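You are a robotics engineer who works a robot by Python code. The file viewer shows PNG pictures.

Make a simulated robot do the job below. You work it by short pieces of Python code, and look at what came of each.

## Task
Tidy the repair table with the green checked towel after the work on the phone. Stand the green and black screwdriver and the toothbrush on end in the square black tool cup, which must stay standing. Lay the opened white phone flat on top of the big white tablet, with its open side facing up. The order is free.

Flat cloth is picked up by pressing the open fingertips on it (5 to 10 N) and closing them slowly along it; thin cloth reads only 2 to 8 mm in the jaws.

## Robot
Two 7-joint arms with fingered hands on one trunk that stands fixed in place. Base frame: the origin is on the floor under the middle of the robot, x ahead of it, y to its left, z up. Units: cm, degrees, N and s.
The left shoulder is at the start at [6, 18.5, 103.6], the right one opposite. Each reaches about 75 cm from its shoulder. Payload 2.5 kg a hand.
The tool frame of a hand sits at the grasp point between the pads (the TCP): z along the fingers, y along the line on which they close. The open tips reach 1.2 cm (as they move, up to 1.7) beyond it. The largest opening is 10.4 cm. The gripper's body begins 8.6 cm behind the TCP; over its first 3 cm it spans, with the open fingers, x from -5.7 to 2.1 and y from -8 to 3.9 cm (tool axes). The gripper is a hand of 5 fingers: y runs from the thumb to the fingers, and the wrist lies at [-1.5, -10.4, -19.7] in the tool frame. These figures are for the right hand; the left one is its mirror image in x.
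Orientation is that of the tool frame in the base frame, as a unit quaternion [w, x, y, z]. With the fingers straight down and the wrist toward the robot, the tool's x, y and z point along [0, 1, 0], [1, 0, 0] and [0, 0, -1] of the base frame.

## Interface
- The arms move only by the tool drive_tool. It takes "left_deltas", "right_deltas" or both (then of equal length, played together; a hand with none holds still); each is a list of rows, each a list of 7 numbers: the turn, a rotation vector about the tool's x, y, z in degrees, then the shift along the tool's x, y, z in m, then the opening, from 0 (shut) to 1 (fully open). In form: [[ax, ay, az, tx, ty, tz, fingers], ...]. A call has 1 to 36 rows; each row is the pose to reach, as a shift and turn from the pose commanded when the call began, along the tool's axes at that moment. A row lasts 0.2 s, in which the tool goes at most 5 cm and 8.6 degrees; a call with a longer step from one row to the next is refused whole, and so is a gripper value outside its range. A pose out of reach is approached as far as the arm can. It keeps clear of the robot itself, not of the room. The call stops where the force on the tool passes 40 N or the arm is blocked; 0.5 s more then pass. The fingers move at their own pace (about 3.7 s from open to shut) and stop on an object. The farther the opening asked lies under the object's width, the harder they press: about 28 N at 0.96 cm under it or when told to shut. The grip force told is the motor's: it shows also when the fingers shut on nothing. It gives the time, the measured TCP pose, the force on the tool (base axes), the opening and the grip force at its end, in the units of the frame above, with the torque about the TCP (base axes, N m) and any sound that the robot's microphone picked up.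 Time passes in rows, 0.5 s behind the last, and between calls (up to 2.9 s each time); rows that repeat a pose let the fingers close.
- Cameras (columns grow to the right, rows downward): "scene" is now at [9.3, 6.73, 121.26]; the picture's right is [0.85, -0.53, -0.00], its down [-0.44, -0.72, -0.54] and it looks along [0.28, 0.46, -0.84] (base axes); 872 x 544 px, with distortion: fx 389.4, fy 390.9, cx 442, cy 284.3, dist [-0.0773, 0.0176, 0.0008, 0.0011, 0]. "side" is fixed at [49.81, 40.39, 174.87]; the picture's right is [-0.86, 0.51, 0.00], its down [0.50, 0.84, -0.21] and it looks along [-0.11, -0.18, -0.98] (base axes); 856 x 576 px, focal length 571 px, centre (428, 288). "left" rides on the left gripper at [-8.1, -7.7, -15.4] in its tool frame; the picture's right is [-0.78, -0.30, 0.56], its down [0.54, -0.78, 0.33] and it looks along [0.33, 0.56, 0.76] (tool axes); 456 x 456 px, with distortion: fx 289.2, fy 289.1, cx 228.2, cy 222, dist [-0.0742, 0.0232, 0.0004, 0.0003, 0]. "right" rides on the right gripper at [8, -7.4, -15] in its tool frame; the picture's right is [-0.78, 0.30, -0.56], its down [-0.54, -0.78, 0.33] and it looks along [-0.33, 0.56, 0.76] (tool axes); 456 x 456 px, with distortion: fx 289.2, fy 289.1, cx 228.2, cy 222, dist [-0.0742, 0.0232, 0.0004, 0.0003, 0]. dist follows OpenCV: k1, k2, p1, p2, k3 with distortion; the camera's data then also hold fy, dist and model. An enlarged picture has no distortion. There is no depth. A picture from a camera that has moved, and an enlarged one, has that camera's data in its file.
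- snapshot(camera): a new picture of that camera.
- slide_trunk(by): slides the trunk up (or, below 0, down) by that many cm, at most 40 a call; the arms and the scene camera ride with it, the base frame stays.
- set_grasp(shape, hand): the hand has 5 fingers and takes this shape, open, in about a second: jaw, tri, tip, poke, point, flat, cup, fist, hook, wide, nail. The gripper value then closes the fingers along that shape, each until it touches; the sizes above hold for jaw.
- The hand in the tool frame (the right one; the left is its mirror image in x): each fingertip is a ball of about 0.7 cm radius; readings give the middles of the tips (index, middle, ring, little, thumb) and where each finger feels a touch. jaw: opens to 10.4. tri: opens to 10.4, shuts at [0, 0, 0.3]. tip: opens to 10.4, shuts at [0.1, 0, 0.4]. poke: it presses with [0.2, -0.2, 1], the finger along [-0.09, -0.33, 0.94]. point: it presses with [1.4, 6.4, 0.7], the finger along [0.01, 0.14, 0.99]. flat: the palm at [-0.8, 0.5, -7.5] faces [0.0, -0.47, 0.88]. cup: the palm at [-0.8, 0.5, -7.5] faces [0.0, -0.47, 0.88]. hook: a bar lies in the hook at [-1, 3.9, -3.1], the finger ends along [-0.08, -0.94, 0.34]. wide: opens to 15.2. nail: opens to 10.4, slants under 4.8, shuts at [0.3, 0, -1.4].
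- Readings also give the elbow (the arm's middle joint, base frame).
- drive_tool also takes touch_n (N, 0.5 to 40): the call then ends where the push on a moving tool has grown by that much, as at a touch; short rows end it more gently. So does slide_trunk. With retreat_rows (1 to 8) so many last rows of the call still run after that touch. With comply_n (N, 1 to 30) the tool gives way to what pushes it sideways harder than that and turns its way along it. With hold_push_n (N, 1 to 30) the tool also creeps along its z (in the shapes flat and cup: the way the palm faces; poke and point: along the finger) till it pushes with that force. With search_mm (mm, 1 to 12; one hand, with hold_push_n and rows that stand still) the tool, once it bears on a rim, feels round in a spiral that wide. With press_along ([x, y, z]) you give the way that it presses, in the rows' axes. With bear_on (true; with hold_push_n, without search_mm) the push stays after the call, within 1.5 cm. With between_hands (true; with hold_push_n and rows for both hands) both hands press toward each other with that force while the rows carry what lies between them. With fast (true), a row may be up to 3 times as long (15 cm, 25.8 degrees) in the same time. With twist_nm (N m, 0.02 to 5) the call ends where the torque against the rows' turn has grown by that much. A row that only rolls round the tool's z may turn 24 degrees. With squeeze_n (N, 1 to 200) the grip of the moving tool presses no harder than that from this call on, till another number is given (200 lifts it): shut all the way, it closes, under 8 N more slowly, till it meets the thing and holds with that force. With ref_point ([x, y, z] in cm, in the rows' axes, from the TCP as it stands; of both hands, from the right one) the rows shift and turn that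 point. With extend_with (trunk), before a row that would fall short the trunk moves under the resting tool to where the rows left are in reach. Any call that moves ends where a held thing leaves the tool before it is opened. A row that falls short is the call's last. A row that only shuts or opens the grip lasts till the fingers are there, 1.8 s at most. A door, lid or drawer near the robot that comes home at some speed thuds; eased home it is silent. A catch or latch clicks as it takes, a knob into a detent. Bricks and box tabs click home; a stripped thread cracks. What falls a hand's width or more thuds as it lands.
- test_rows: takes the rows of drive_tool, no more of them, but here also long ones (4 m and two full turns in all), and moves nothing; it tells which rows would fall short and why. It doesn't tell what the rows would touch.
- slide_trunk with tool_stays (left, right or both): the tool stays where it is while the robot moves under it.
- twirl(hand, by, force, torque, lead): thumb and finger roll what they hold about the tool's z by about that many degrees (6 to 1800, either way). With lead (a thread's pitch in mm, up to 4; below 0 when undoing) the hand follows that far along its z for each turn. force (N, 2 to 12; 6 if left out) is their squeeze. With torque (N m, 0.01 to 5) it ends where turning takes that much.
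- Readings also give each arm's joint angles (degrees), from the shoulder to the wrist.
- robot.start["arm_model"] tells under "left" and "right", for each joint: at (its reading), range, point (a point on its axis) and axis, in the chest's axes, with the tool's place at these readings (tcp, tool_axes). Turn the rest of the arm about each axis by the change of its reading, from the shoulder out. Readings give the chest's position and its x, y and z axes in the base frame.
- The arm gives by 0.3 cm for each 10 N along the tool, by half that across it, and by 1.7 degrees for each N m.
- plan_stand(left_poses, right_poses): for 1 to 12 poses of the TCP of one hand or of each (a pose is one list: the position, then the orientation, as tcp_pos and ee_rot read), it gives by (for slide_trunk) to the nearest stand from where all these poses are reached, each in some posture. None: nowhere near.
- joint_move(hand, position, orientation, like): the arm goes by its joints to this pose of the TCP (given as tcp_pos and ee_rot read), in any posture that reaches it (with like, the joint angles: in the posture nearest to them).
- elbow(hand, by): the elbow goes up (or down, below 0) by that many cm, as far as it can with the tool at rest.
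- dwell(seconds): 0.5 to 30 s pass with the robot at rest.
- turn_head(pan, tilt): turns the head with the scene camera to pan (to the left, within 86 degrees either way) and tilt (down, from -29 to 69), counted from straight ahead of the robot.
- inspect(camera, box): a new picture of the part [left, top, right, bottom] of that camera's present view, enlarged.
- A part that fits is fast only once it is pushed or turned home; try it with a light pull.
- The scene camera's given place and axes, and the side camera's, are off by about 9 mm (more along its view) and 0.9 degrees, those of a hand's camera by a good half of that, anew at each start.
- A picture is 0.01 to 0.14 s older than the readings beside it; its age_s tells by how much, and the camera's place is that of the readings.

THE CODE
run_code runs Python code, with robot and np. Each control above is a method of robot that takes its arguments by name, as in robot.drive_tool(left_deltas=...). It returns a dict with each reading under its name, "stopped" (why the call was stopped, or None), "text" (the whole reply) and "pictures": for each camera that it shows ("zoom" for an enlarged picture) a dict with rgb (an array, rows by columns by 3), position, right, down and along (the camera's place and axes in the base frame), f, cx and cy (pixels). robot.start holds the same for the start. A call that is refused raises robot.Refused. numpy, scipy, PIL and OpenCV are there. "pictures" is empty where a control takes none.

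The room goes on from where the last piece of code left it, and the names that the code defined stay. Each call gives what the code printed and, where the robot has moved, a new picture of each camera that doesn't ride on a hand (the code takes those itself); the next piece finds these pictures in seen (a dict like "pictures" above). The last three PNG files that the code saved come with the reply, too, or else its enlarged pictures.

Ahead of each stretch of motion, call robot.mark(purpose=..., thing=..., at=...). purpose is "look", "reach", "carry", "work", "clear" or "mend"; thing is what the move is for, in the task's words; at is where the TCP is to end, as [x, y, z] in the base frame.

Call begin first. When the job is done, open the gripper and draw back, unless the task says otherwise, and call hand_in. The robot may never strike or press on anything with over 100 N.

Request:
begin()

```text
The code runs in /workdir/runs/start0.
time: 0.0
left_tcp_pos: [26.2, 31.43, 105.69]
left_ee_rot: [0.0, 0.706, 0.708, -0.001]
left_wrist_force: [-0.2, 0.5, 0.1]
left_ft_torque: [-0.01, -0.02, 0.02]
left_gripper_width: 10.35
left_grip_force: 0.0
left_shape: jaw
left_fingertips: [[-0.56, 5.8, 0.32], [1.15, 5.8, 0.35], [2.74, 6.03, -0.04], [4.32, 5.71, -1.83], [0.03, -5.93, 0.16]]
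left_joint angles: [56.7, 125.6, -11.9, 125.1, 123.7, -79.9, 22.1]
left_elbow: [-5.79, 40.69, 113.93]
right_tcp_pos: [42.88, 6.09, 103.18]
right_ee_rot: [0.0, 0.707, 0.707, -0.001]
right_wrist_force: [-1.0, -0.9, 0.4]
right_ft_torque: [0.0, 0.02, -0.01]
right_gripper_width: 10.4
right_grip_force: 0.2
right_shape: jaw
right_fingertips: [[0.55, 5.79, 0.34], [-1.08, 5.93, 0.34], [-2.85, 5.92, -0.01], [-4.31, 5.74, -1.94], [-0.02, -5.91, 0.19]]
right_joint angles: [119.5, 8.0, -81.6, 90.4, -97.5, 97.3, -98.5]
right_elbow: [29.34, -20.46, 116.99]
trunk travel left (down, up): [-59.1, 25.9]
chest position: [0.26, 0.07, 103.6]
chest axes: [[1.0, 0.0002, -0.0022], [-0.0002, 1.0, -0.0019], [0.0022, 0.0019, 1.0]]
head pan, tilt: [58.2, 57.4]
at 0 s; pictures: scene, side
```

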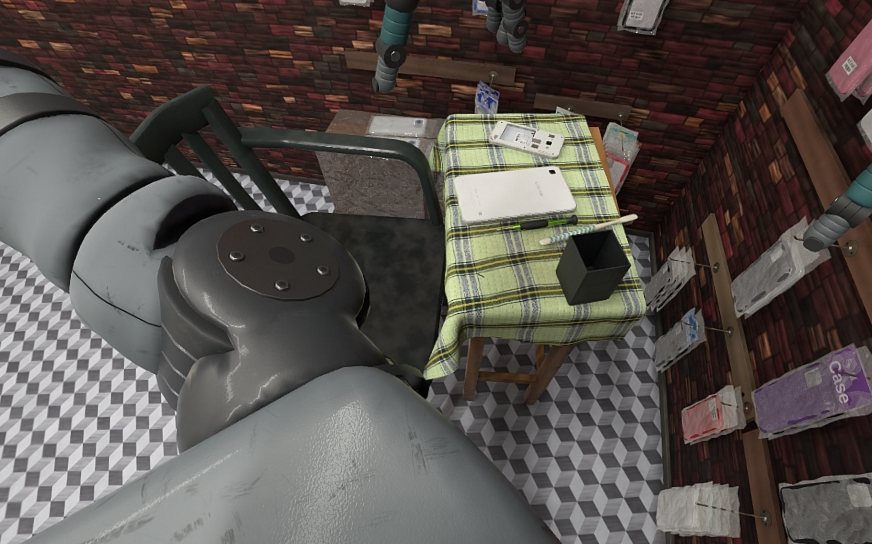

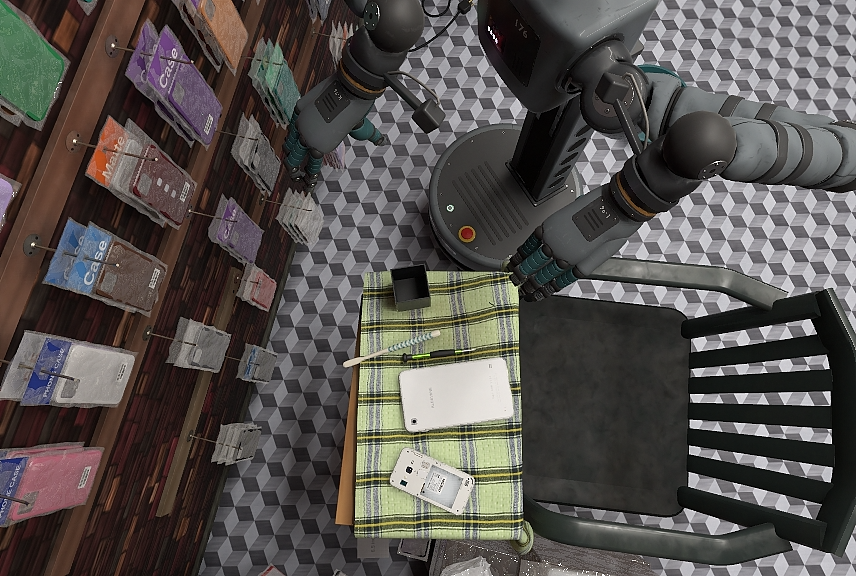

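```python
print(robot.start.keys())
print(robot.start['arm_model'])
for k,v in robot.start['pictures'].items():
    print(k,{a:b for a,b in v.items() if a!='rgb'})
z1=robot.inspect(camera='side',box=[325,250,545,400])
z2=robot.inspect(camera='scene',box=[490,170,670,320])
z3=robot.inspect(camera='side',box=[350,420,530,545])
print({a:b for a,b in z1['pictures']['zoom'].items() if a!='rgb'}, z1['pictures']['zoom']['rgb'].shape)
print(z1['text'])
```

```text
dict_keys(['stopped', 'text', 'time', 'left_tcp_pos', 'left_ee_rot', 'left_wrist_force', 'left_ft_torque', 'left_gripper_width', 'left_grip_force', 'left_shape', 'left_fingertips', 'left_joint angles', 'left_elbow', 'right_tcp_pos', 'right_ee_rot', 'right_wrist_force', 'right_ft_torque', 'right_gripper_width', 'right_grip_force', 'right_shape', 'right_fingertips', 'right_joint angles', 'right_elbow', 'trunk travel left (down, up)', 'chest position', 'chest axes', 'head pan, tilt', 'pictures', 'arm_model'])
{'left': {'at': [56.65, 125.6, -11.91, 125.08, 123.7, -79.89, 22.06], 'range': [[-66.0, 170.0], [-23.0, 147.0], [-147.0, 147.0], [2.0, 144.0], [-164.0, 164.0], [-115.0, 115.0], [-172.0, 172.0]], 'point': [[5.77, 12.28, 0.03], [5.77, 18.3, 0.04], [1.83, 24.89, 2.64], [-6.02, 40.48, 10.15], [0.76, 38.93, 14.86], [15.21, 32.52, 21.98], [18.53, 32.53, 17.6]], 'axis': [[0.0, -1.0, -0.0019], [0.5479, -0.0016, 0.8365], [0.4869, -0.8125, -0.3204], [0.5526, 0.5707, -0.6074], [-0.8334, 0.3698, -0.4107], [-0.2985, -0.9266, -0.2287], [-0.6042, -0.002, 0.7968]], 'slides': [False, False, False, False, False, False, False], 'tcp': [25.71, 31.06, 2.29], 'tool_axes': [[-0.0008, 1.0, 0.0019], [1.0, 0.0008, 0.003], [0.003, 0.0019, -1.0]]}, 'right': {'at': [119.47, 7.96, -81.63, 90.43, -97.45, 97.25, -98.53], 'range': [[-66.0, 170.0],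 [-23.0, 147.0], [-147.0, 147.0], [2.0, 144.0], [-164.0, 164.0], [-115.0, 115.0], [-172.0, 172.0]], 'point': [[5.77, -12.68, -0.01], [5.77, -18.7, -0.03], [12.75, -19.82, 3.93], [29.12, -20.5, 13.57], [31.17, -12.76, 16.12], [31.88, 4.24, 19.45], [35.2, 4.25, 15.07]], 'axis': [[0.0, -1.0, -0.0019], [0.4939, 0.0016, -0.8695], [0.8612, -0.1393, 0.4889], [-0.5061, -0.1458, 0.85], [0.0407, 0.9805, 0.1923], [-0.7886, 0.1497, -0.5965], [0.6036, 0.0026, -0.7973]], 'slides': [False, False, False, False, False, False, False], 'tcp': [42.36, 5.8, -0.25], 'tool_axes': [[-0.0004, 1.0, 0.003], [1.0, 0.0004, 0.0022], [0.0022, 0.003, -1.0]]}}
scene {'position': array([  9.3 ,   6.73, 121.26]), 'right': array([ 0.8501, -0.5266, -0.0009]), 'down': array([-0.4447, -0.7171, -0.5367]), 'along': array([ 0.282 ,  0.4567, -0.8438]), 'f': 389.4, 'cx': 442.0, 'cy': 284.3, 'fy': 390.9, 'dist': array([-0.0773,  0.0176,  0.0008,  0.0011,  0.    ]), 'model': 'radial', 'age_s': 0.03}
right {'position': array([ 35.47,  14.01, 118.08]), 'right': array([ 0.298 , -0.7754,  0.5569]), 'down': array([-0.7766, -0.5361, -0.3309]), 'along': array([ 0.5551, -0.3339, -0.7619]), 'f': 289.2, 'cx': 228.2, 'cy': 222.0, 'fy': 289.1, 'dist': array([-0.0742,  0.0232,  0.0004,  0.0003,  0.    ]), 'model': 'radial', 'age_s': 0.034}
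left {'position': array([ 18.41,  23.34, 121.05]), 'right': array([-0.2964, -0.7772, -0.5552]), 'down': array([-0.7766,  0.5344, -0.3334]), 'along': array([ 0.5559,  0.3323, -0.762 ]), 'f': 289.2, 'cx': 228.2, 'cy': 222.0, 'fy': 289.1, 'dist': array([-0.0742,  0.0232,  0.0004,  0.0003,  0.    ]), 'model': 'radial', 'age_s': 0.034}
side {'position': array([ 49.81,  40.39, 174.87]), 'right': array([-0.8584,  0.513 ,  0.    ]), 'down': array([ 0.5015,  0.8392, -0.2102]), 'along': array([-0.1078, -0.1805, -0.9777]), 'f': 570.7, 'cx': 428.0, 'cy': 288.0, 'age_s': 0.107}
{'position': array([ 49.81,  40.39, 174.87]), 'right': array([-0.8584,  0.513 ,  0.    ]), 'down': array([ 0.5015,  0.8392, -0.2102]), 'along': array([-0.1078, -0.1805, -0.9777]), 'f': 2191.5, 'cx': 401.1, 'cy': 145.9, 'age_s': 0.107} (576, 856, 3)
3.84 times; it has an f, cx and cy of its own
at 0 s; pictures: 002_zoom.png, 003_zoom.png, 004_zoom.png
```

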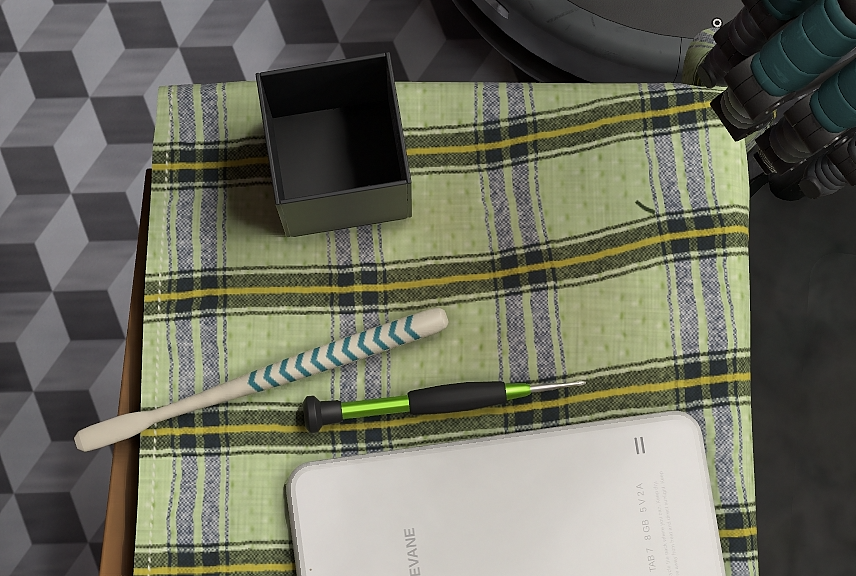

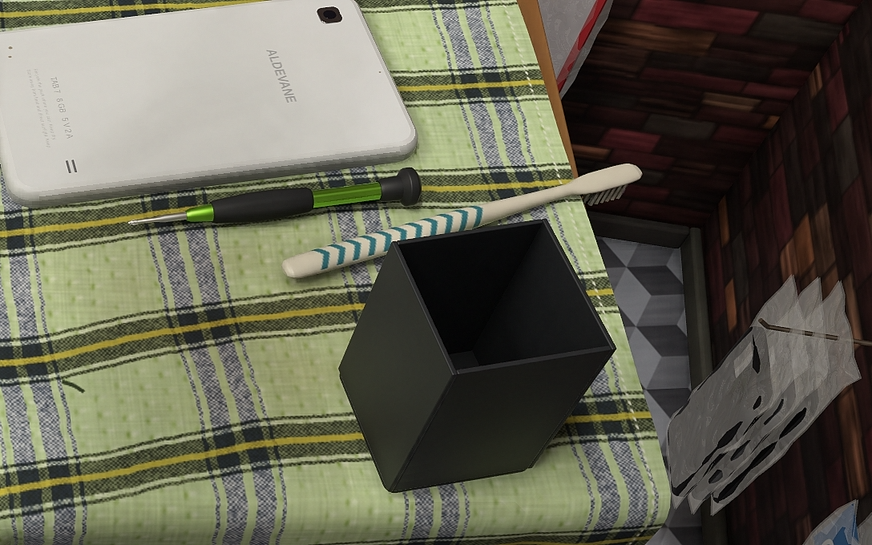

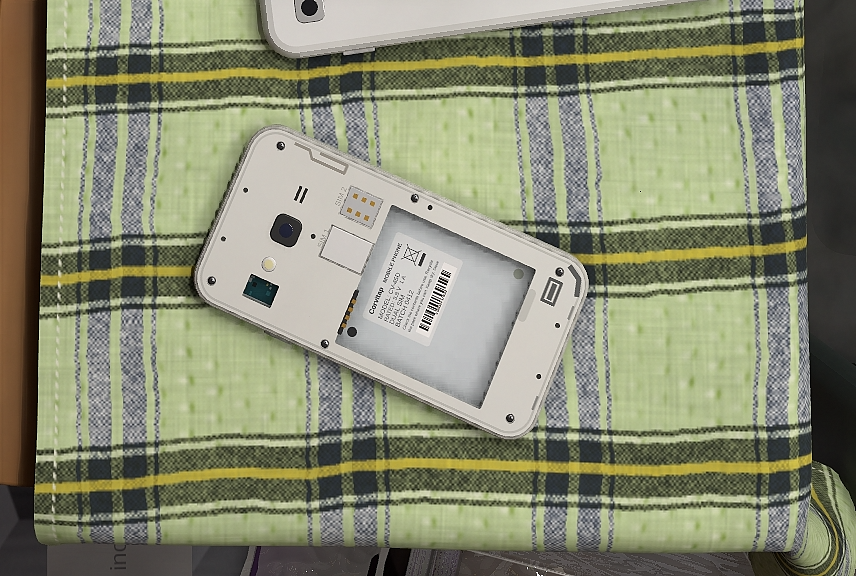

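```python
import cv2
from PIL import Image
from scipy.spatial.transform import Rotation as Rot, Slerp
np.set_printoptions(precision=2,suppress=True,linewidth=160)
def ray(p,u,v):
    if 'dist' in p and p['dist'] is not None:
        K=np.array([[p['f'],0,p['cx']],[0,p.get('fy',p['f']),p['cy']],[0,0,1]])
        x,y=cv2.undistortPoints(np.array([[[u,v]]],float),K,np.array(p['dist'],float))[0,0]
    else:
        x=(u-p['cx'])/p['f'];y=(v-p['cy'])/p.get('fy',p['f'])
    d=np.array(p['along'])+x*np.array(p['right'])+y*np.array(p['down'])
    return np.array(p['position'],float),d/np.linalg.norm(d)
def tri(*rs):
    A=np.zeros((3,3));b=np.zeros(3)
    for o,d in rs:
        M=np.eye(3)-np.outer(d,d);A+=M;b+=M@o
    X=np.linalg.solve(A,b)
    return X,[round(float(np.linalg.norm(np.cross(X-o,d))),2) for o,d in rs]
def onz(p,u,v,z):
    o,d=ray(p,u,v);return o+d*(z-o[2])/d[2]
def proj(p,X):
    X=np.atleast_2d(np.array(X,float))-np.array(p['position'])
    c=np.stack([X@p['right'],X@p['down'],X@p['along']],1)
    K=np.array([[p['f'],0,p['cx']],[0,p.get('fy',p['f']),p['cy']],[0,0,1]])
    d=np.array(p['dist'],float) if p.get('dist') is not None else np.zeros(5)
    return cv2.projectPoints(c,np.zeros(3),np.zeros(3),K,d)[0][:,0]
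S1=z1['pictures']['zoom'];C1=z2['pictures']['zoom'];S3=z3['pictures']['zoom']
print({a:b for a,b in C1.items() if a!='rgb'})
pairs={'sd tip':((586,383),(128,223)),'sd cap':((305,414),(420,185)),'sd green/black':((409,403),(313,198)),'sd black/green':((506,391),(213,212)),
'tb end':((447,317),(283,268)),'tb head':((76,441),(641,171)),
'cup a':((257,73),(614,348)),'cup b':((389,53),(455,373)),'cup c':((409,181),(394,242)),'cup d':((277,205),(545,220)),'cup c bottom':((411,216),(339,373)),
'thread':((637,202),(83,392)),'thread2':((654,212),(64,381)),'tab slots':((640,445),(71,166))}
for k,(a,b) in pairs.items():
    print(k,*tri(ray(S1,*a),ray(C1,*b)))
z4=robot.inspect(camera='scene',box=[440,105,610,235]);C3=z4['pictures']['zoom']
z5=robot.inspect(camera='side',box=[370,335,540,445]);S5=z5['pictures']['zoom']
Image.fromarray(C3['rgb']).save('a.png');Image.fromarray(S5['rgb']).save('b.png')
Image.fromarray(np.hstack([robot.start['pictures']['left']['rgb'],robot.start['pictures']['right']['rgb']])).save('c.png')
```

```text
{'position': array([  9.3 ,   6.73, 121.26]), 'right': array([ 0.85, -0.53, -0.  ]), 'down': array([-0.44, -0.72, -0.54]), 'along': array([ 0.28,  0.46, -0.84]), 'f': 1378.0, 'cx': -65.0, 'cy': 416.3, 'age_s': 0.03}
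sd tip [37.21 35.79 75.02] [0.04, 0.04]
sd cap [48.95 30.45 75.65] [0.03, 0.03]
sd green/black [44.65 32.43 75.45] [0.0, 0.0]
sd black/green [40.57 34.22 75.25] [0.01, 0.01]
tb end [41.09 30.03 75.43] [0.08, 0.08]
tb head [58.45 26.14 75.07] [0.0, 0.0]
cup a [43.31 17.56 82.89] [0.12, 0.12]
cup b [37.96 19.68 82.88] [0.08, 0.08]
cup c [40.09 25.01 82.9 ] [0.13, 0.13]
cup d [45.49 22.97 82.82] [0.09, 0.09]
cup c bottom [40.05 25.01 74.64] [0.04, 0.04]
thread [30.66 29.82 74.53] [0.03, 0.03]
thread2 [30.26 30.63 74.63] [0.02, 0.02]
tab slots [36.66 39.43 75.59] [0.05, 0.05]
at 0 s; pictures: a.png, b.png, c.png
```

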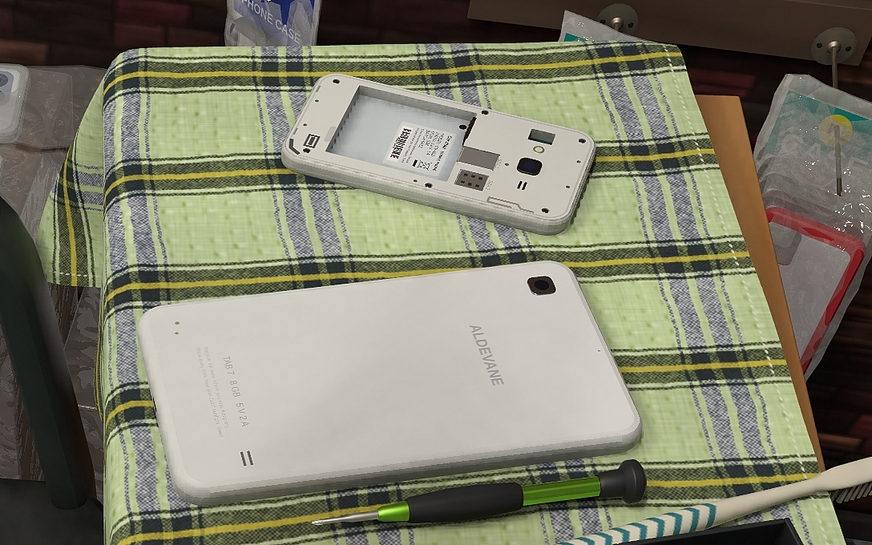

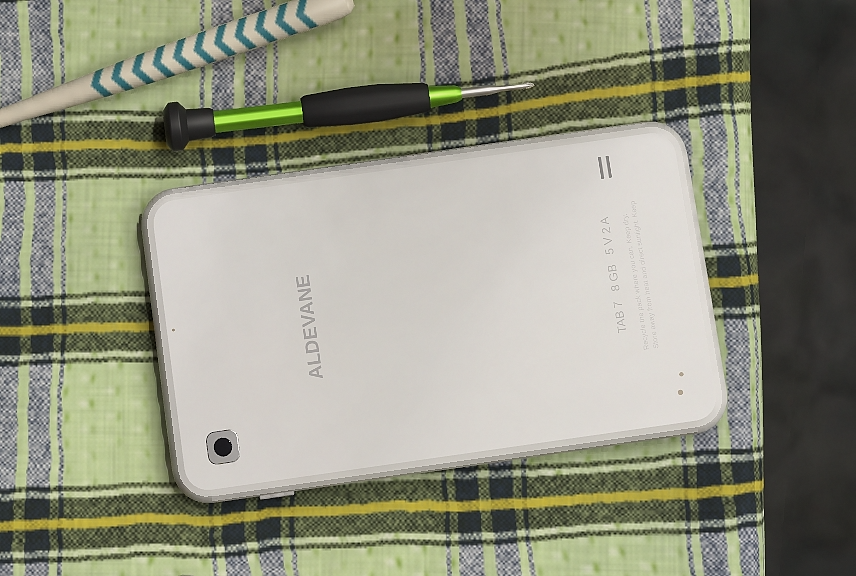

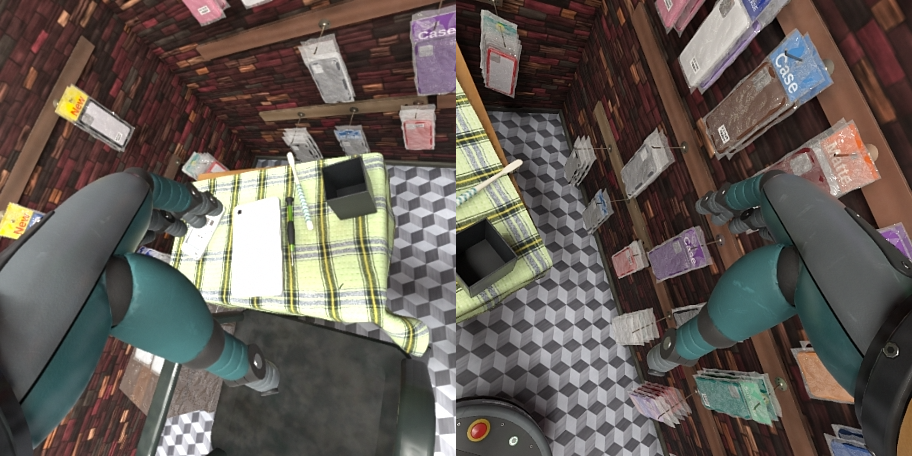

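```python
L1=robot.inspect(camera='left',box=[270,140,390,260])['pictures']['zoom']
L2=robot.inspect(camera='left',box=[175,185,295,305])['pictures']['zoom']
R1=robot.inspect(camera='right',box=[0,150,150,300])['pictures']['zoom']
def save(n,p,s=2):
    im=p['rgb'] if isinstance(p,dict) else p
    Image.fromarray(cv2.resize(im,None,fx=s,fy=s,interpolation=cv2.INTER_CUBIC)).save(n)
save('a.png',L1);save('b.png',L2);save('c.png',R1)
print(L1['rgb'].shape)
```

```text
(456, 456, 3)
at 0 s; pictures: a.png, b.png, c.png
```

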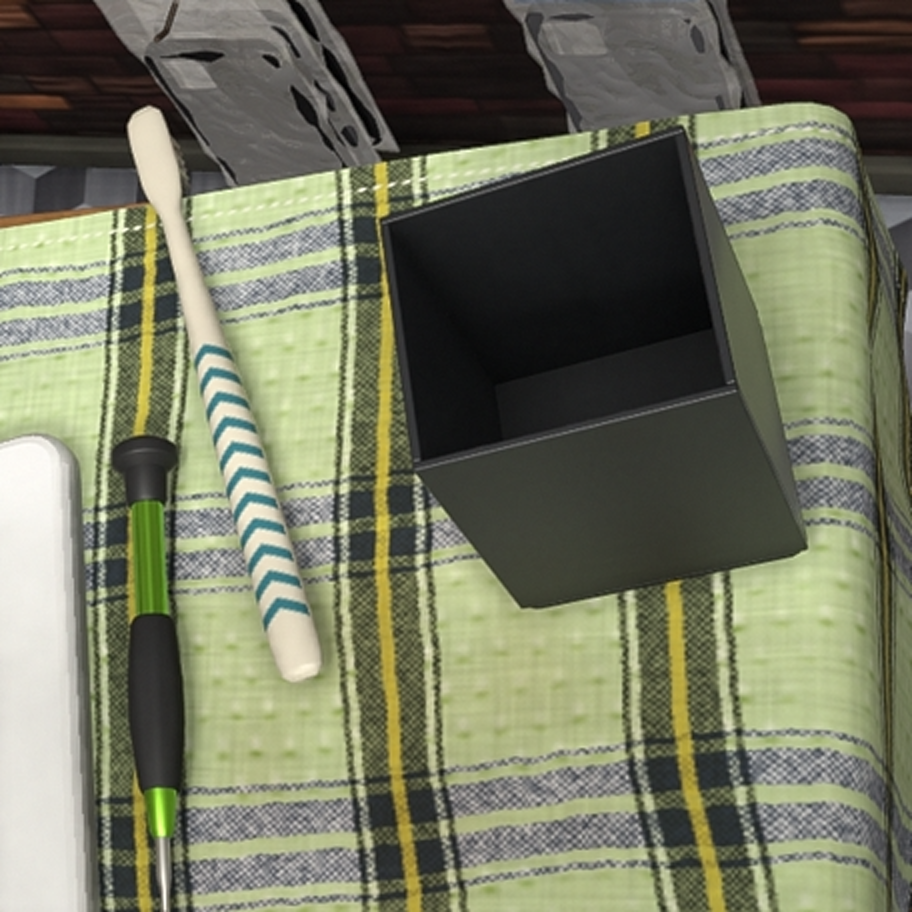

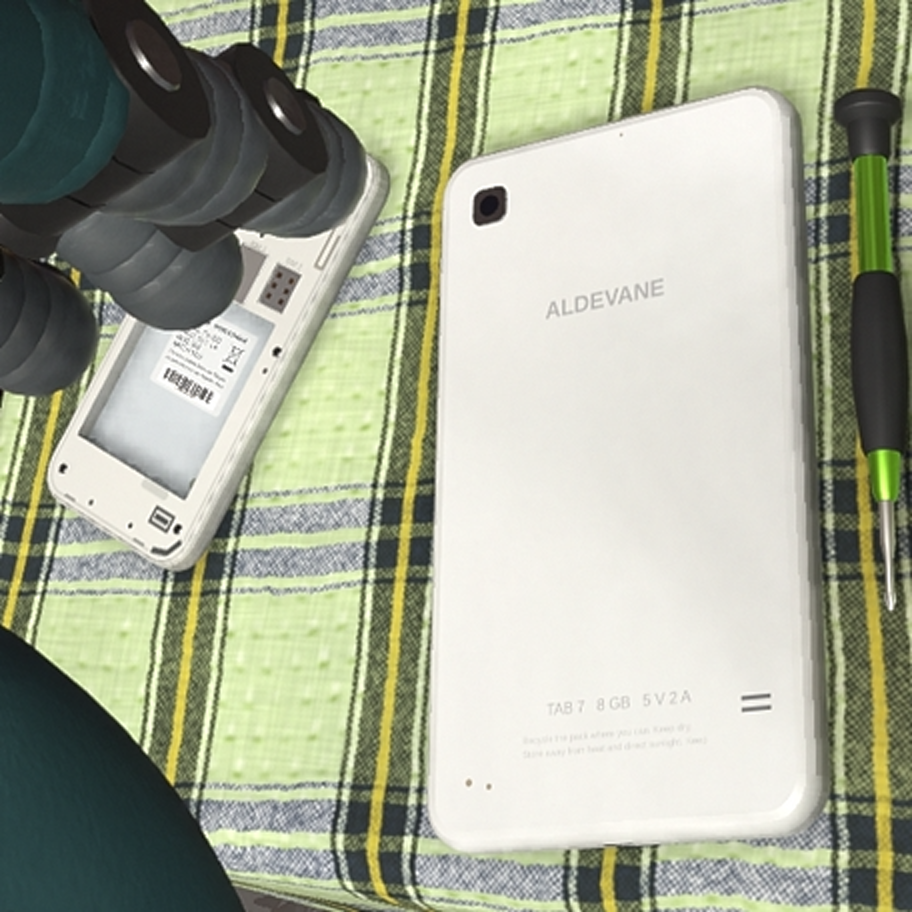

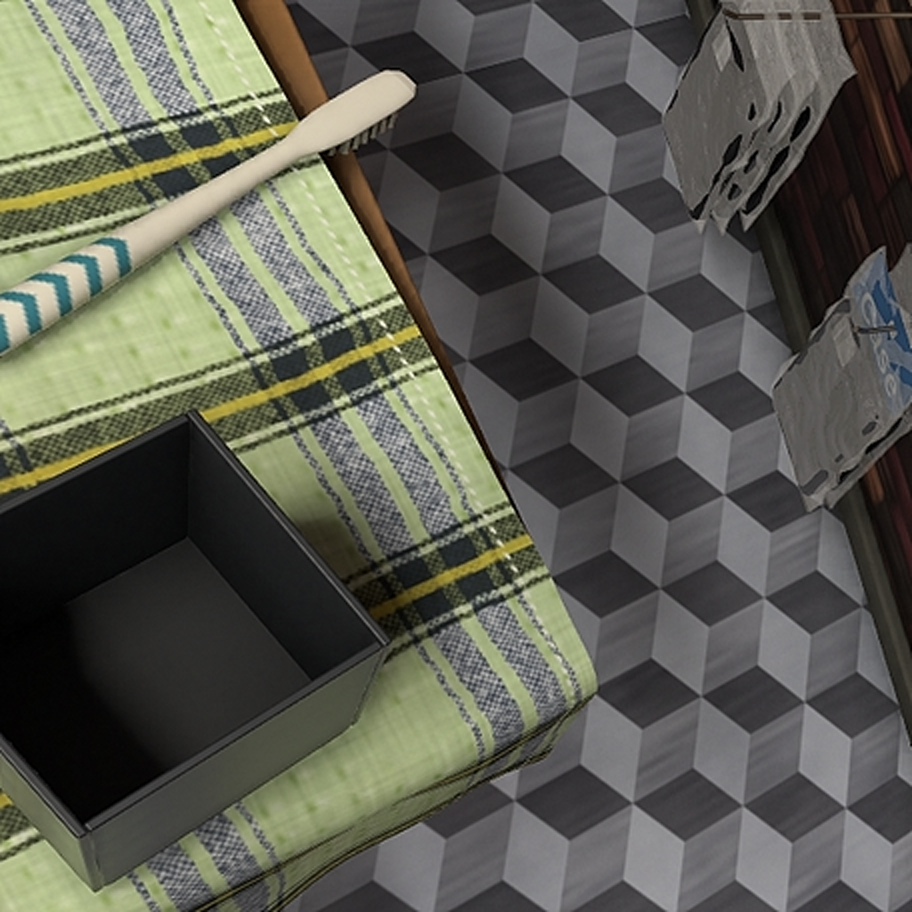

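```python
from scipy.optimize import least_squares
h=lambda u,v:((u+0.5)/2-0.5,(v+0.5)/2-0.5)
PIC={'S1':(S1,'side'),'S3':(S3,'side'),'S5':(S5,'side'),'C1':(C1,'scene'),'C3':(C3,'scene'),'L1':(L1,'left'),'L2':(L2,'left'),'R1':(R1,'right')}
OBS={
'cup a':{'S1':(257,73),'C1':(614,348),'L1':h(683,127),'R1':h(387,641)},
'cup b':{'S1':(389,53),'C1':(455,373),'L1':h(735,388),'R1':h(84,835)},
'cup c':{'S1':(409,181),'C1':(394,242),'L1':h(415,468)},
'cup d':{'S1':(277,205),'C1':(545,220),'L1':h(383,219),'R1':h(193,410)},
'tb head':{'S1':(76,441),'C1':(641,171),'L1':h(143,107),'R1':h(410,80)},
'tb end':{'S1':(447,317),'C1':(283,268),'L1':h(302,672)},
'sd tip':{'S1':(586,383),'C1':(128,223),'L2':h(891,609),'S5':(535,85),'C3':(312,523)},
'slots':{'S5':(605,167),'C3':(246,458),'L2':h(756,702)},
'tcam':{'S5':(223,447),'C3':(541,285),'L2':h(489,205)},
'tdot1':{'S5':(681,392),'C3':(177,323),'L2':h(469,782)},
'tdot2':{'S5':(681,374),'C3':(177,333),'L2':h(489,787)},
'tmic':{'S5':(173,330),'C3':(599,350),'L2':h(621,134)},
'ps1':{'S3':(511,418),'C3':(335,82),'L2':h(63,468)},
'ps2':{'S3':(559,272),'C3':(306,150),'L2':h(177,529)},
'ps3':{'S3':(415,198),'C3':(429,185),'L2':h(277,352)},
'ps4':{'S3':(280,146),'C3':(545,210)},
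'ps5':{'S3':(212,281),'C3':(584,140)},
'ps6':{'S3':(325,344),'C3':(483,112)},
'thr1':{'S1':(637,202),'C1':(83,392)},'thr2':{'S1':(654,212),'C1':(64,381)},
}
CAMS=['side','scene','left','right']
CORR={c:np.zeros(6) for c in CAMS}
def corr(p,cam,c=None):
    c=CORR[cam] if c is None else c
    M=np.stack([p['right'],p['down'],p['along']],1)
    M2=M@Rot.from_rotvec(np.radians(c[3:])).as_matrix()
    q=dict(p);q['position']=np.array(p['position'])+M@c[:3];q['right'],q['down'],q['along']=M2.T
    return q
def BA(extra=None):
    names=list(OBS)
    X0=[tri(*[ray(corr(*PIC[k]),*uv) for k,uv in OBS[n].items()])[0] for n in names]
    sig={'side':[.45,.45,.7,.52,.52,.52],'scene':[.45,.45,.7,.52,.52,.52],'left':[.25,.25,.4,.3,.3,.3],'right':[.25,.25,.4,.3,.3,.3]}
    def res(x):
        r=[]
        cs={c:x[6*i:6*i+6] for i,c in enumerate(CAMS)}
        for c in CAMS: r+=list(cs[c]/np.array(sig[c]))
        P={k:corr(p,c,cs[c]) for k,(p,c) in PIC.items()}
        Xs={n:x[24+3*j:27+3*j] for j,n in enumerate(names)}
        for n in names:
            for k,uv in OBS[n].items():
                r+=list((proj(P[k],Xs[n])[0]-np.array(uv))/1.5)
        if extra: r+=extra(Xs)
        return np.array(r)
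    s=least_squares(res,np.concatenate([np.concatenate([CORR[c] for c in CAMS]),np.ravel(X0)]))
    for i,c in enumerate(CAMS): CORR[c]=s.x[6*i:6*i+6];print(c,CORR[c])
    cov=np.linalg.inv(s.jac.T@s.jac);sd=np.sqrt(np.diag(cov))
    PT={n:s.x[24+3*j:27+3*j] for j,n in enumerate(names)}
    for j,n in enumerate(names): print(n,PT[n],sd[24+3*j:27+3*j])
    print('cost',s.cost,len(s.fun))
    return PT
PT=BA()
```

```text
side [-0.01  0.07 -0.56 -0.12 -0.53  0.36]
scene [ 0.56  0.76  0.06 -0.58  0.    0.27]
left [ 0.04 -0.22  0.62  0.11  0.17 -0.03]
right [-0.22  0.05 -1.16  0.05 -0.42  0.06]
cup a [44.1  16.72 81.  ] [0.3  0.23 0.53]
cup b [38.68 18.91 80.94] [0.27 0.22 0.52]
cup c [40.86 24.42 80.94] [0.29 0.23 0.53]
cup d [46.39 22.24 80.87] [0.32 0.23 0.53]
tb head [59.81 25.41 72.69] [0.45 0.26 0.65]
tb end [41.98 29.49 73.15] [0.31 0.26 0.63]
sd tip [37.99 35.47 72.66] [0.29 0.29 0.64]
slots [37.45 39.24 73.2 ] [0.29 0.31 0.64]
tcam [53.93 40.54 73.3 ] [0.4  0.33 0.65]
tdot1 [39.36 47.15 73.16] [0.31 0.38 0.65]
tdot2 [39.02 46.65 73.15] [0.31 0.37 0.64]
tmic [53.39 36.22 73.3 ] [0.4  0.3  0.64]
ps1 [55.14 56.99 72.95] [0.43 0.48 0.69]
ps2 [50.9  53.56 73.  ] [0.39 0.44 0.67]
ps3 [54.13 48.52 73.05] [0.41 0.4  0.67]
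ps4 [57.48 44.32 73.1 ] [0.44 0.37 0.67]
ps5 [62.14 47.13 73.15] [0.48 0.39 0.68]
ps6 [59.65 51.26 73.04] [0.46 0.43 0.69]
thr1 [31.25 29.38 72.16] [0.27 0.26 0.65]
thr2 [30.84 30.21 72.26] [0.27 0.27 0.65]
cost 18.520705621315972 146
at 0 s; pictures: none, as the robot has not moved
```

```python
SS=corr(robot.start['pictures']['side'],'side');CC=corr(robot.start['pictures']['scene'],'scene');LL=corr(robot.start['pictures']['left'],'left');RR=corr(robot.start['pictures']['right'],'right')
for k,(a,b) in {'red':((258,285),(712,413)),'blue':((258,362),(680,338)),'white1':((238,442),(670,282)),'white2':((298,215),(698,512)),'purple':((237,232),(815,390)),'white3':((197,342),(775,265)),
  'far arm front':((530,515),(420,155)),'far arm back':((780,545),(243,138)),'back top far':((850,555),(205,90))}.items():
    print(k,*tri(ray(SS,*a),ray(CC,*b)))
z0=72.2
for uv in [(364,272),(520,273),(523,540),(356,537),(336,523)]: print('table',onz(SS,*uv,z0))
for uv in [(600,268),(700,275),(775,298)]: print('near arm',onz(SS,*uv,66))
s1=corr(S1,'side');s3=corr(S3,'side');s5=corr(S5,'side')
for k,uv in {'tb stripes end':(248,384),'tb mid':(225,392),'tb neck':(160,414),'sd cap':(304,414),'sd green top':(342,410),'sd green bot':(409,403)}.items(): print(k,onz(s1,*uv,z0+.7))
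for uv in [(140,194),(682,118),(730,425),(184,506)]: print('tab',onz(s5,*uv,z0+.7))
for uv in [(260,113),(600,262),(525,447),(185,297)]: print('ph',onz(s3,*uv,z0+.7))
AM=robot.start['arm_model']['left']
def fk(q,chest=np.array([0.26,0.07,103.6])):
    R=np.eye(3);t=np.zeros(3);pts=[]
    for i in range(7):
        p=np.array(AM['point'][i]);a=np.array(AM['axis'][i]);a=a/np.linalg.norm(a)
        pts.append(R@p+t+chest)
        Ri=Rot.from_rotvec(a*np.radians(q[i]-AM['at'][i])).as_matrix()
        t=t+R@(p-Ri@p);R=R@Ri
    return R@np.array(AM['tcp'])+t+chest,R@np.array(AM['tool_axes']).T,np.array(pts)
print(fk(AM['at']))
def q2R(q): return Rot.from_quat([q[1],q[2],q[3],q[0]]).as_matrix()
def R2q(R):
    q=Rot.from_matrix(R).as_quat();return [float(q[3]),float(q[0]),float(q[1]),float(q[2])]
def Rdown(yaw):
    c,s=np.cos(np.radians(yaw)),np.sin(np.radians(yaw))
    return np.array([[-s,c,0],[c,s,0],[0,0,-1]],float).T
def Rside(yaw,th=90): # Rdown(yaw) rolled about tool y so that tool x points down
    return Rdown(yaw)@Rot.from_rotvec([0,-np.radians(th),0]).as_matrix()
print(Rside(60))
def rows_to(p0,R0,poses):
    return [[*map(float,np.degrees(Rot.from_matrix(R0.T@R).as_rotvec())),*map(float,R0.T@(np.array(p)-p0)/100),float(g)] for p,R,g in poses]
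p0=np.array(robot.start['left_tcp_pos']);R0=q2R(robot.start['left_ee_rot'])
for yw in (68,45,23,0,-22):
    r=robot.test_rows(left_deltas=rows_to(p0,R0,[([52,27.2,84],Rdown(77),.3),([52,27.2,73],Rdown(77),.3),([52,28,88],Rdown(77),.1),([42.5,20.6,95],Rside(yw),.1),([42.5,20.6,83],Rside(yw),.1)]))
    print(yw,r['text'])
```

```text
red [72.43 -9.53 32.41] [0.11, 0.11]
blue [81.97  7.45 30.83] [0.06, 0.06]
white1 [96.74 21.41 26.69] [0.44, 0.44]
white2 [ 54.68 -21.72  30.39] [0.1, 0.1]
purple [ 65.97 -10.55  64.65] [0.18, 0.18]
white3 [82.71  6.13 64.37] [0.62, 0.62]
far arm front [43.39 67.1  62.57] [1.5, 1.5]
far arm back [ 9.62 92.49 65.7 ] [0.24, 0.24]
back top far [ 6.61 92.81 78.64] [0.83, 0.83]
table [48.11 12.39 72.2 ]
table [23.42 27.6  72.2 ]
table [48.24 66.71 72.2 ]
table [72.19 51.78 72.2 ]
table [74.01 48.08 72.2 ]
near arm [ 7.83 34.13 66.  ]
near arm [-8.06 45.42 66.  ]
near arm [-17.68  56.63  66.  ]
tb stripes end [51.56 27.35 72.9 ]
tb mid [52.67 27.11 72.9 ]
tb neck [55.79 26.43 72.9 ]
sd cap [50.03 29.91 72.9 ]
sd green top [48.42 30.66 72.9 ]
sd green bot [45.58 32.   72.9 ]
tab [52.   31.52 72.9 ]
tab [34.16 39.17 72.9 ]
tab [38.49 48.98 72.9 ]
tab [56.13 41.54 72.9 ]
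ph [57.54 42.89 72.9 ]
ph [49.43 54.03 72.9 ]
ph [55.23 58.11 72.9 ]
ph [63.29 47.14 72.9 ]
(array([ 25.97,  31.13, 105.89]), array([[-0.,  1.,  0.],
       [ 1.,  0.,  0.],
       [ 0.,  0., -1.]]), array([[  6.03,  12.35, 103.63],
       [  6.03,  18.37, 103.64],
       [  2.09,  24.96, 106.24],
       [ -5.76,  40.55, 113.75],
       [  1.02,  39.  , 118.46],
       [ 15.47,  32.59, 125.58],
       [ 18.79,  32.6 , 121.2 ]]))
[[-0.    0.5   0.87]
 [ 0.    0.87 -0.5 ]
 [-1.    0.   -0.  ]]
68 left hand would fall short: row 4, 5 (row 4: joint 4 at its end (1 is at the shoulder); short by 5.2 cm and 35.0 degrees; another posture of the arm reaches the last pose; with extend_with the robot looks for a place from which the rows are in reach)
left fingertips at the last pose, as now bent (base frame): [[44.8, 25.8, 83.6], [45.0, 25.8, 81.9], [44.6, 26.1, 80.2], [42.8, 26.5, 78.7], [40.3, 15.0, 83.0]]
45 left hand would fall short: row 4, 5 (row 4: joint 4 at its end (1 is at the shoulder); short by 3.6 cm and 24.0 degrees; another posture of the arm reaches the last pose; with extend_with the robot looks for a place from which the rows are in reach)
left fingertips at the last pose, as now bent (base frame): [[46.7, 24.4, 83.6], [46.8, 24.4, 81.9], [46.6, 24.7, 80.2], [45.1, 25.9, 78.7], [38.3, 16.2, 83.0]]
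23 every row is in reach
left fingertips at the last pose, as now bent (base frame): [[47.8, 22.5, 83.6], [48.0, 22.4, 81.9], [47.9, 22.8, 80.2], [46.9, 24.5, 78.7], [37.0, 18.0, 83.0]]
0 left hand would fall short: row 4, 5 (row 4: joint 3, 5 at its end (1 is at the shoulder); short by 1.6 cm and 14.0 degrees; another posture of the arm reaches the last pose; with extend_with the robot looks for a place from which the rows are in reach)
left fingertips at the last pose, as now bent (base frame): [[48.2, 20.2, 83.6], [48.3, 20.1, 81.9], [48.4, 20.5, 80.2], [48.1, 22.4, 78.7], [36.5, 20.3, 83.0]]
-22 every row is in reach
left fingertips at the last pose, as now bent (base frame): [[47.6, 18.0, 83.6], [47.7, 17.9, 81.9], [47.9, 18.2, 80.2], [48.4, 20.1, 78.7], [36.8, 22.5, 83.0]]
at 0 s; pictures: scene, side
```

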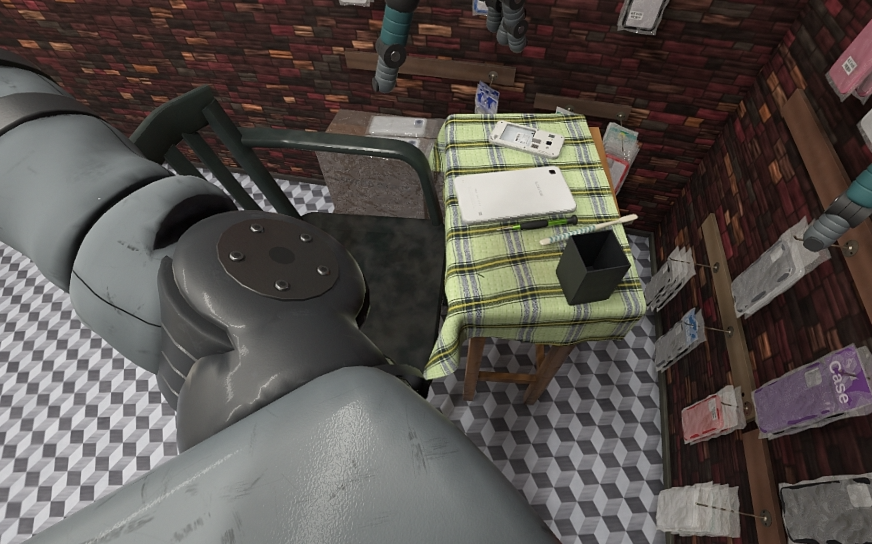

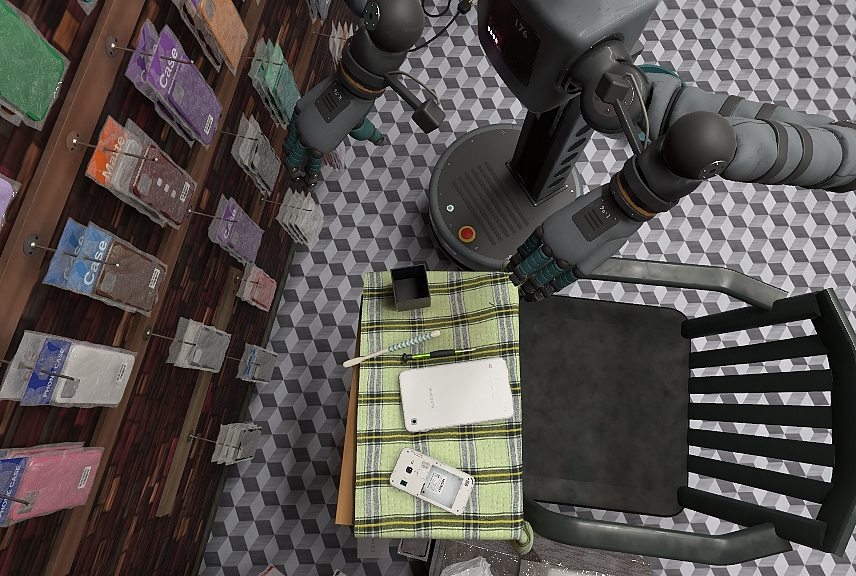

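```python
RNG=np.array(AM['range'])
def jac(q):
    R=np.eye(3);t=np.zeros(3);P=[];A=[]
    for i in range(7):
        p=np.array(AM['point'][i]);a=np.array(AM['axis'][i]);a=a/np.linalg.norm(a)
        P.append(R@p+t);A.append(R@a)
        Ri=Rot.from_rotvec(a*np.radians(q[i]-AM['at'][i])).as_matrix()
        t=t+R@(p-Ri@p);R=R@Ri
    tcp=R@np.array(AM['tcp'])+t
    J=np.array([np.r_[np.cross(A[i],tcp-P[i]),A[i]*20] for i in range(7)]).T
    return tcp,R@np.array(AM['tool_axes']).T,J
def ik(q,p,R,chest=np.array([0.26,0.07,103.6]),it=30,k=0.15):
    q=np.array(q,float)
    for n in range(it):
        t,Rc,J=jac(q)
        e=np.r_[np.array(p)-chest-t,20*Rot.from_matrix(R@Rc.T).as_rotvec()]
        Jp=J.T@np.linalg.inv(J@J.T+0.5*np.eye(6))
        u=(q-RNG.mean(1))/(RNG[:,1]-RNG[:,0])*2
        g=-u**3*k*(n<it-5)
        dq=Jp@e+(np.eye(7)-Jp@J)@g
        q=np.clip(q+np.degrees(dq)*min(1,0.2/max(1e-9,np.abs(dq).max())),RNG[:,0],RNG[:,1])
    return q,np.linalg.norm(e)
def interp(a,b,n):
    s=Slerp([0,1],Rot.from_matrix([a[1],b[1]]))
    return [(np.array(a[0])*(1-t)+np.array(b[0])*t,s(t).as_matrix()) for t in np.linspace(0,1,n+1)[1:]]
q=np.array(AM['at'])
for p,R in interp((p0,R0),([52,27.2,84],Rdown(77)),12)+interp(([52,27.2,84],Rdown(77)),([52,27.2,73],Rdown(77)),3):
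    q,e=ik(q,p,R)
print('grasp',q,e,fk(q)[2][[3,5]])
qg=q
for yw in (68,45,23,0,-22):
    q=qg;print('yaw',yw)
    path=interp(([52,27.2,73],Rdown(77)),([52,28,85],Rdown(77)),3)+interp(([52,28,85],Rdown(77)),([42.5,20.6,95],Rside(yw)),15)+interp(([42.5,20.6,95],Rside(yw)),([42.5,20.6,83],Rside(yw)),3)
    for i,(p,R) in enumerate(path):
        q,e=ik(q,p,R)
        if i%3==2: print('  ',q.round(0),round(e,2),fk(q)[2][3].round(0),fk(q)[2][5].round(0))
```

```text
grasp [-66.   147.    37.56  80.3   82.92 -70.66 133.45] 9.595244572249163 [[ 27.95  32.04 111.75]
 [ 48.29  22.81  99.3 ]]
yaw 68
   [-62. 147.  46.  82.  86. -85. 122.] 1.57 [ 27.  32. 113.] [ 48.  20. 105.]
   [-50. 141.  39. 107.  75. -75. 145.] 0.0 [ 24.  35. 117.] [ 40.  19. 106.]
   [-47. 129.  41. 127.  54. -78. 164.] 0.0 [ 20.  39. 115.] [ 33.  19. 104.]
   [-62. 115.  53. 141.  29. -88. 172.] 1.21 [ 18.  42. 109.] [ 27.  19. 102.]
   [-66. 111.  54. 144.   3. -96. 172.] 8.42 [ 17.  43. 107.] [ 26.  20. 100.]
   [ -66.  117.   52.  144.  -17. -114.  172.] 17.53 [ 19.  42. 108.] [ 26.  19. 100.]
   [ -66.  143.   29.  135. -100. -115.  156.] 46.97 [ 27.  34. 111.] [27. 16. 92.]
yaw 45
   [-62. 147.  46.  82.  86. -85. 122.] 1.57 [ 27.  32. 113.] [ 48.  20. 105.]
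   [-48. 138.  38. 108.  76. -71. 139.] 0.0 [ 23.  36. 117.] [ 40.  20. 106.]
   [-41. 121.  36. 126.  55. -66. 152.] 0.0 [ 17.  41. 114.] [ 33.  23. 105.]
   [-36. 104.  29. 139.  30. -61. 161.] 0.0 [ 12.  44. 109.] [ 27.  25. 102.]
   [ -6.  32.  16. 144.  25. -66. 101.] 0.81 [ 6. 33. 81.] [23. 27. 98.]
   [-16.  15.  22. 144.  39. -41.  81.] 0.0 [ 1. 26. 78.] [21. 27. 93.]
   [-29.  21.   9. 124.  52.  -7.  61.] 0.0 [-4. 29. 81.] [21. 27. 81.]
yaw 23
   [-62. 147.  46.  82.  86. -85. 122.] 1.57 [ 27.  32. 113.] [ 48.  20. 105.]
   [-46. 136.  37. 107.  79. -67. 132.] 0.0 [ 22.  36. 117.] [ 40.  22. 107.]
   [-35. 117.  30. 123.  62. -54. 137.] 0.0 [ 15.  42. 113.] [ 34.  26. 106.]
   [-10.  92.   7. 131.  49. -44. 129.] 0.0 [  8.  45. 105.] [ 29.  30. 103.]
   [ -8.  42.  25. 132.  62. -55.  80.] 0.0 [ 5. 37. 84.] [26. 33. 99.]
   [-11.  28.  29. 127.  87. -47.  51.] 0.0 [ 3. 32. 80.] [25. 35. 93.]
   [-14.  14.  26. 110.  99. -50.  16.] 0.0 [ 1. 26. 78.] [25. 35. 81.]
yaw 0
   [-62. 147.  46.  82.  86. -85. 122.] 1.57 [ 27.  32. 113.] [ 48.  20. 105.]
   [-45. 134.  35. 105.  83. -63. 124.] 0.0 [ 21.  37. 116.] [ 41.  23. 107.]
   [-31. 116.  25. 117.  77. -44. 116.] 0.0 [ 14.  42. 114.] [ 35.  29. 107.]
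   [ -8.  95.   5. 119.  87. -32.  88.] 0.0 [  8.  45. 106.] [ 32.  35. 104.]
   [ -0.  51.  20. 113.  95. -59.  54.] 0.0 [ 8. 40. 87.] [31. 39. 99.]
   [  6.  32.  25. 104. 109. -71.  33.] 0.0 [10. 34. 82.] [32. 40. 93.]
   [  2.  24.  23.  88. 109. -75.   9.] 0.0 [ 9. 30. 79.] [32. 40. 81.]
yaw -22
   [-62. 147.  46.  82.  86. -85. 122.] 1.57 [ 27.  32. 113.] [ 48.  20. 105.]
   [-45. 134.  35. 102.  88. -60. 115.] 0.0 [ 21.  37. 116.] [ 41.  25. 108.]
   [-33. 117.  25. 108.  97. -41.  91.] 0.0 [ 14.  42. 114.] [ 37.  32. 107.]
   [-34. 102.  27. 104. 129. -36.  46.] 0.0 [ 11.  45. 108.] [ 36.  38. 104.]
   [-66. 100.  52.  92. 164. -48.   0.] 2.77 [ 12.  45. 105.] [37. 42. 99.]
   [-66. 109.  61.  73. 164. -72. -22.] 13.62 [ 16.  43. 107.] [ 41.  46. 106.]
   [-66. 113.  57.  65. 164. -73. -39.] 22.29 [ 17.  43. 108.] [ 43.  47. 106.]
at 0 s; pictures: none, as the robot has not moved
```

```python
print(r.keys())
rng=np.random.default_rng(0)
def sols(p,R,n=30):
    out=[]
    for i in range(n):
        q,e=ik(rng.uniform(RNG[:,0],RNG[:,1]),p,R,it=90,k=0.2)
        if e<0.05 and not any(np.abs(q-o).max()<15 for o in out): out.append(q)
    return out
for nm,p,R in [('tb',[52,27.2,73],Rdown(77)),('tb pre',[52,27.2,84],Rdown(77)),('sd',[47.3,31.2,73],Rdown(65)),('cup23',[42.5,20.6,83],Rside(23)),('cup23 up',[42.5,20.6,95],Rside(23)),('phone',[56.4,50.5,73],Rdown(36)),('tab',[45.2,40.3,74],Rdown(67))]:
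    print(nm)
    for q in sols(p,R,20): print('  ',q.round(0),fk(q)[2][3].round(0))
```

```text
dict_keys(['stopped', 'text', 'every row is in reach', 'left fingertips at the last pose, as now bent (base frame)', 'pictures'])
tb
   [  88.   34. -112.   77. -117.   88.  -54.] [ 29.  32. 102.]
   [  41.  -17.   21.   77.  121.   91. -126.] [25. 11. 85.]
   [  66.   35.  -74.   77.   37. -103.  114.] [27. 32. 95.]
tb pre
   [ 104.   36. -113.   82. -108.   97.  -59.] [ 28.  33. 109.]
   [  52.  -13.   14.   82.  -59. -107.   45.] [28. 13. 89.]
   [  90.   38.  -91.   82.   58. -108.  116.] [ 28.  34. 104.]
sd
   [  83.   53. -104.   98. -131.   88.  -61.] [ 24.  39. 101.]
   [ 57.  52. -69.  98.  35. -99. 106.] [22. 38. 94.]
   [  27.   -6.   14.   98.  140.   95. -142.] [20. 16. 81.]
   [ 26.  -1.   9.  98. -35. -99.  43.] [20. 18. 80.]
cup23
   [-14.  14.  26. 110.  98. -50.  16.] [ 2. 26. 78.]
   [ 44.  82. -94. 110.  75.  43.  80.] [10. 45. 99.]
   [  5.  80. -50. 110.  68.  37.  83.] [ 8. 45. 97.]
   [  10.   80.  -56.  110. -110.  -38.  -97.] [ 8. 45. 98.]
   [ -15.   16.   24.  110.  -79.   48. -165.] [ 1. 27. 78.]
cup23 up
   [ 25.  99. -56. 127. -95. -30. -97.] [  6.  45. 107.]
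   [-48.  73.  31. 127.  50.   8. 110.] [ 2. 44. 98.]
   [-10.  27.  29. 127.  86. -49.  51.] [ 4. 31. 80.]
   [ -51.   74.   32.  127. -123.  -10.  -77.] [ 2. 45. 98.]
   [ 29.  99. -60. 127.  85.  29.  83.] [  6.  45. 106.]
phone
   [ 51.  30.  12.  42.   5. -62.   6.] [25. 32. 91.]
   [ 81.  13. 106.  42. 103.  41. 150.] [32. 26. 99.]
   [ 56.  47. -39.  42.  42. -55.  26.] [23. 37. 94.]
   [  75.   53.  -91.   42. -108.   43. -144.] [23. 39. 99.]
   [ 69.  13.  77.  42. -50. -52. -22.] [30. 26. 95.]
   [ 55.  22.  34.  42. -14. -61.  -4.] [27. 30. 91.]
tab
   [ 29.   2.  26.  98. -34. -93.  29.] [21. 20. 81.]
   [ 53.  66. -63.  98.  38. -90.  99.] [17. 42. 97.]
   [ -58.  135.   15.   98. -113.   54.  -54.] [ 23.  37. 112.]
   [101. -19. 126.  98.  95.  20. 163.] [ 32.  11. 108.]
   [-61. 129.  23.  98.  64. -60. 123.] [ 22.  39. 111.]
   [  74.   67.  -91.   98. -135.   84.  -74.] [ 18.  43. 100.]
   [  26.   48.  -19.   98.   16. -101.   78.] [16. 38. 88.]
   [  27.    7.   21.   98.  151.   96. -146.] [20. 22. 81.]
at 0 s; pictures: none, as the robot has not moved
```

```python
ST={'p':p0.copy(),'R':R0.copy(),'g':1.0,'r':None}
def show(r):
    for k in ['stopped','time','left_tcp_pos','left_ee_rot','left_wrist_force','left_ft_torque','left_gripper_width','left_grip_force','left_fingertips','left_joint angles','left_elbow','chest position']:
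        print(k,r.get(k))
    for k in r:
        if k not in robot.start and k not in ('text',): print(' *',k,r[k])
def sync(r):
    ST['p']=np.array(r['left_tcp_pos'],float);ST['R']=q2R(r['left_ee_rot']);ST['r']=r
def chk(rows):
    a=np.array([[0]*7]+rows)
    dr=[np.degrees((Rot.from_rotvec(np.radians(a[i,:3])).inv()*Rot.from_rotvec(np.radians(a[i+1,:3]))).magnitude()) for i in range(len(a)-1)]
    dp=np.linalg.norm(np.diff(a[:,3:6],axis=0),axis=1)*100
    return len(rows),round(max(dr),2),round(max(dp),2)
def drive(poses,**kw):
    rows=rows_to(ST['p'],ST['R'],poses)
    r=robot.drive_tool(left_deltas=rows,**kw)
    sync(r);ST['g']=poses[-1][2]
    err=np.linalg.norm(ST['p']-np.array(poses[-1][0]));ea=np.degrees(Rot.from_matrix(ST['R'].T@poses[-1][1]).magnitude())
    print('miss',ST['p']-np.array(poses[-1][0]),round(ea,2))
    show(r);return r
def test(poses):
    rows=rows_to(ST['p'],ST['R'],poses);print(chk(rows));print(robot.test_rows(left_deltas=rows)['text'].split('\n')[0])
sm=lambda t:np.clip(t,0,1)**2*(3-2*np.clip(t,0,1))
def bez(P,t):
    P=[np.array(p,float) for p in P]
    while len(P)>1: P=[a*(1-t)+b*t for a,b in zip(P,P[1:])]
    return P[0]
def curve(P,R1,g,n,r0=0,r1=1,R0=None):
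    s=Slerp([0,1],Rot.from_matrix([ST['R'] if R0 is None else R0,R1]))
    return [(bez(P,sm(t)),s(float(sm((t-r0)/(r1-r0)))).as_matrix(),g(t) if callable(g) else g) for t in np.linspace(0,1,n+1)[1:]]
tgt=[53.3,27.0,81]
path=curve([ST['p'],[42,32,98],[53.3,27.0,88],tgt],Rdown(77.3),lambda t:max(0.23,1-t*0.95),17)
test(path)
robot.mark(purpose='reach',thing='toothbrush',at=[53.3,27.0,72.5])
r=robot.set_grasp(shape='nail',hand='left');print(r['left_fingertips'])
r=drive(path)
H1=robot.snapshot(camera='left')['pictures']['left'];save('a.png',H1)
```

```text
(17, np.float64(6.8), np.float64(3.75))
left hand would fall short: row 14, 15, 16, 17 (row 14: joint 1, 2 at its end (1 is at the shoulder); short by 0.6 cm and 2.0 degrees; another posture of the arm reaches the last pose; with extend_with the robot looks for a place from which the rows are in reach)
[[0.03, 5.78, 0.2], [0.87, -0.31, -4.33], [2.56, -0.65, -5.26], [3.77, -0.91, -5.46], [0.03, -5.93, 0.16]]
miss [-0.65 -0.01  2.51] 8.51
stopped None
time 5.0
left_tcp_pos [52.65, 26.99, 83.51]
left_ee_rot [0.002, 0.184, 0.983, -0.002]
left_wrist_force [0.9, 0.2, 1.1]
left_ft_torque [-0.01, -0.02, 0.01]
left_gripper_width 2.37
left_grip_force 0.1
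left_fingertips [[-0.23, 1.86, -1.43], [0.91, -0.39, -4.76], [2.53, -0.68, -5.49], [3.75, -0.76, -6.19], [-0.17, -2.05, -1.42]]
left_joint angles [-65.7, 146.2, 51.4, 86.3, 78.4, -83.9, 118.8]
left_elbow [27.7, 32.25, 111.98]
chest position [0.47, 0.13, 103.67]
 * left hand out of reach, approached as far as the arm can row 14 (row 14: joint 1, 2 at its end (1 is at the shoulder); short by 0.7 cm and 2.0 degrees)
 * left joints allow a turn about the tool's z of [130.0, 0.0]
at 5 s; pictures: scene, side, a.png
```

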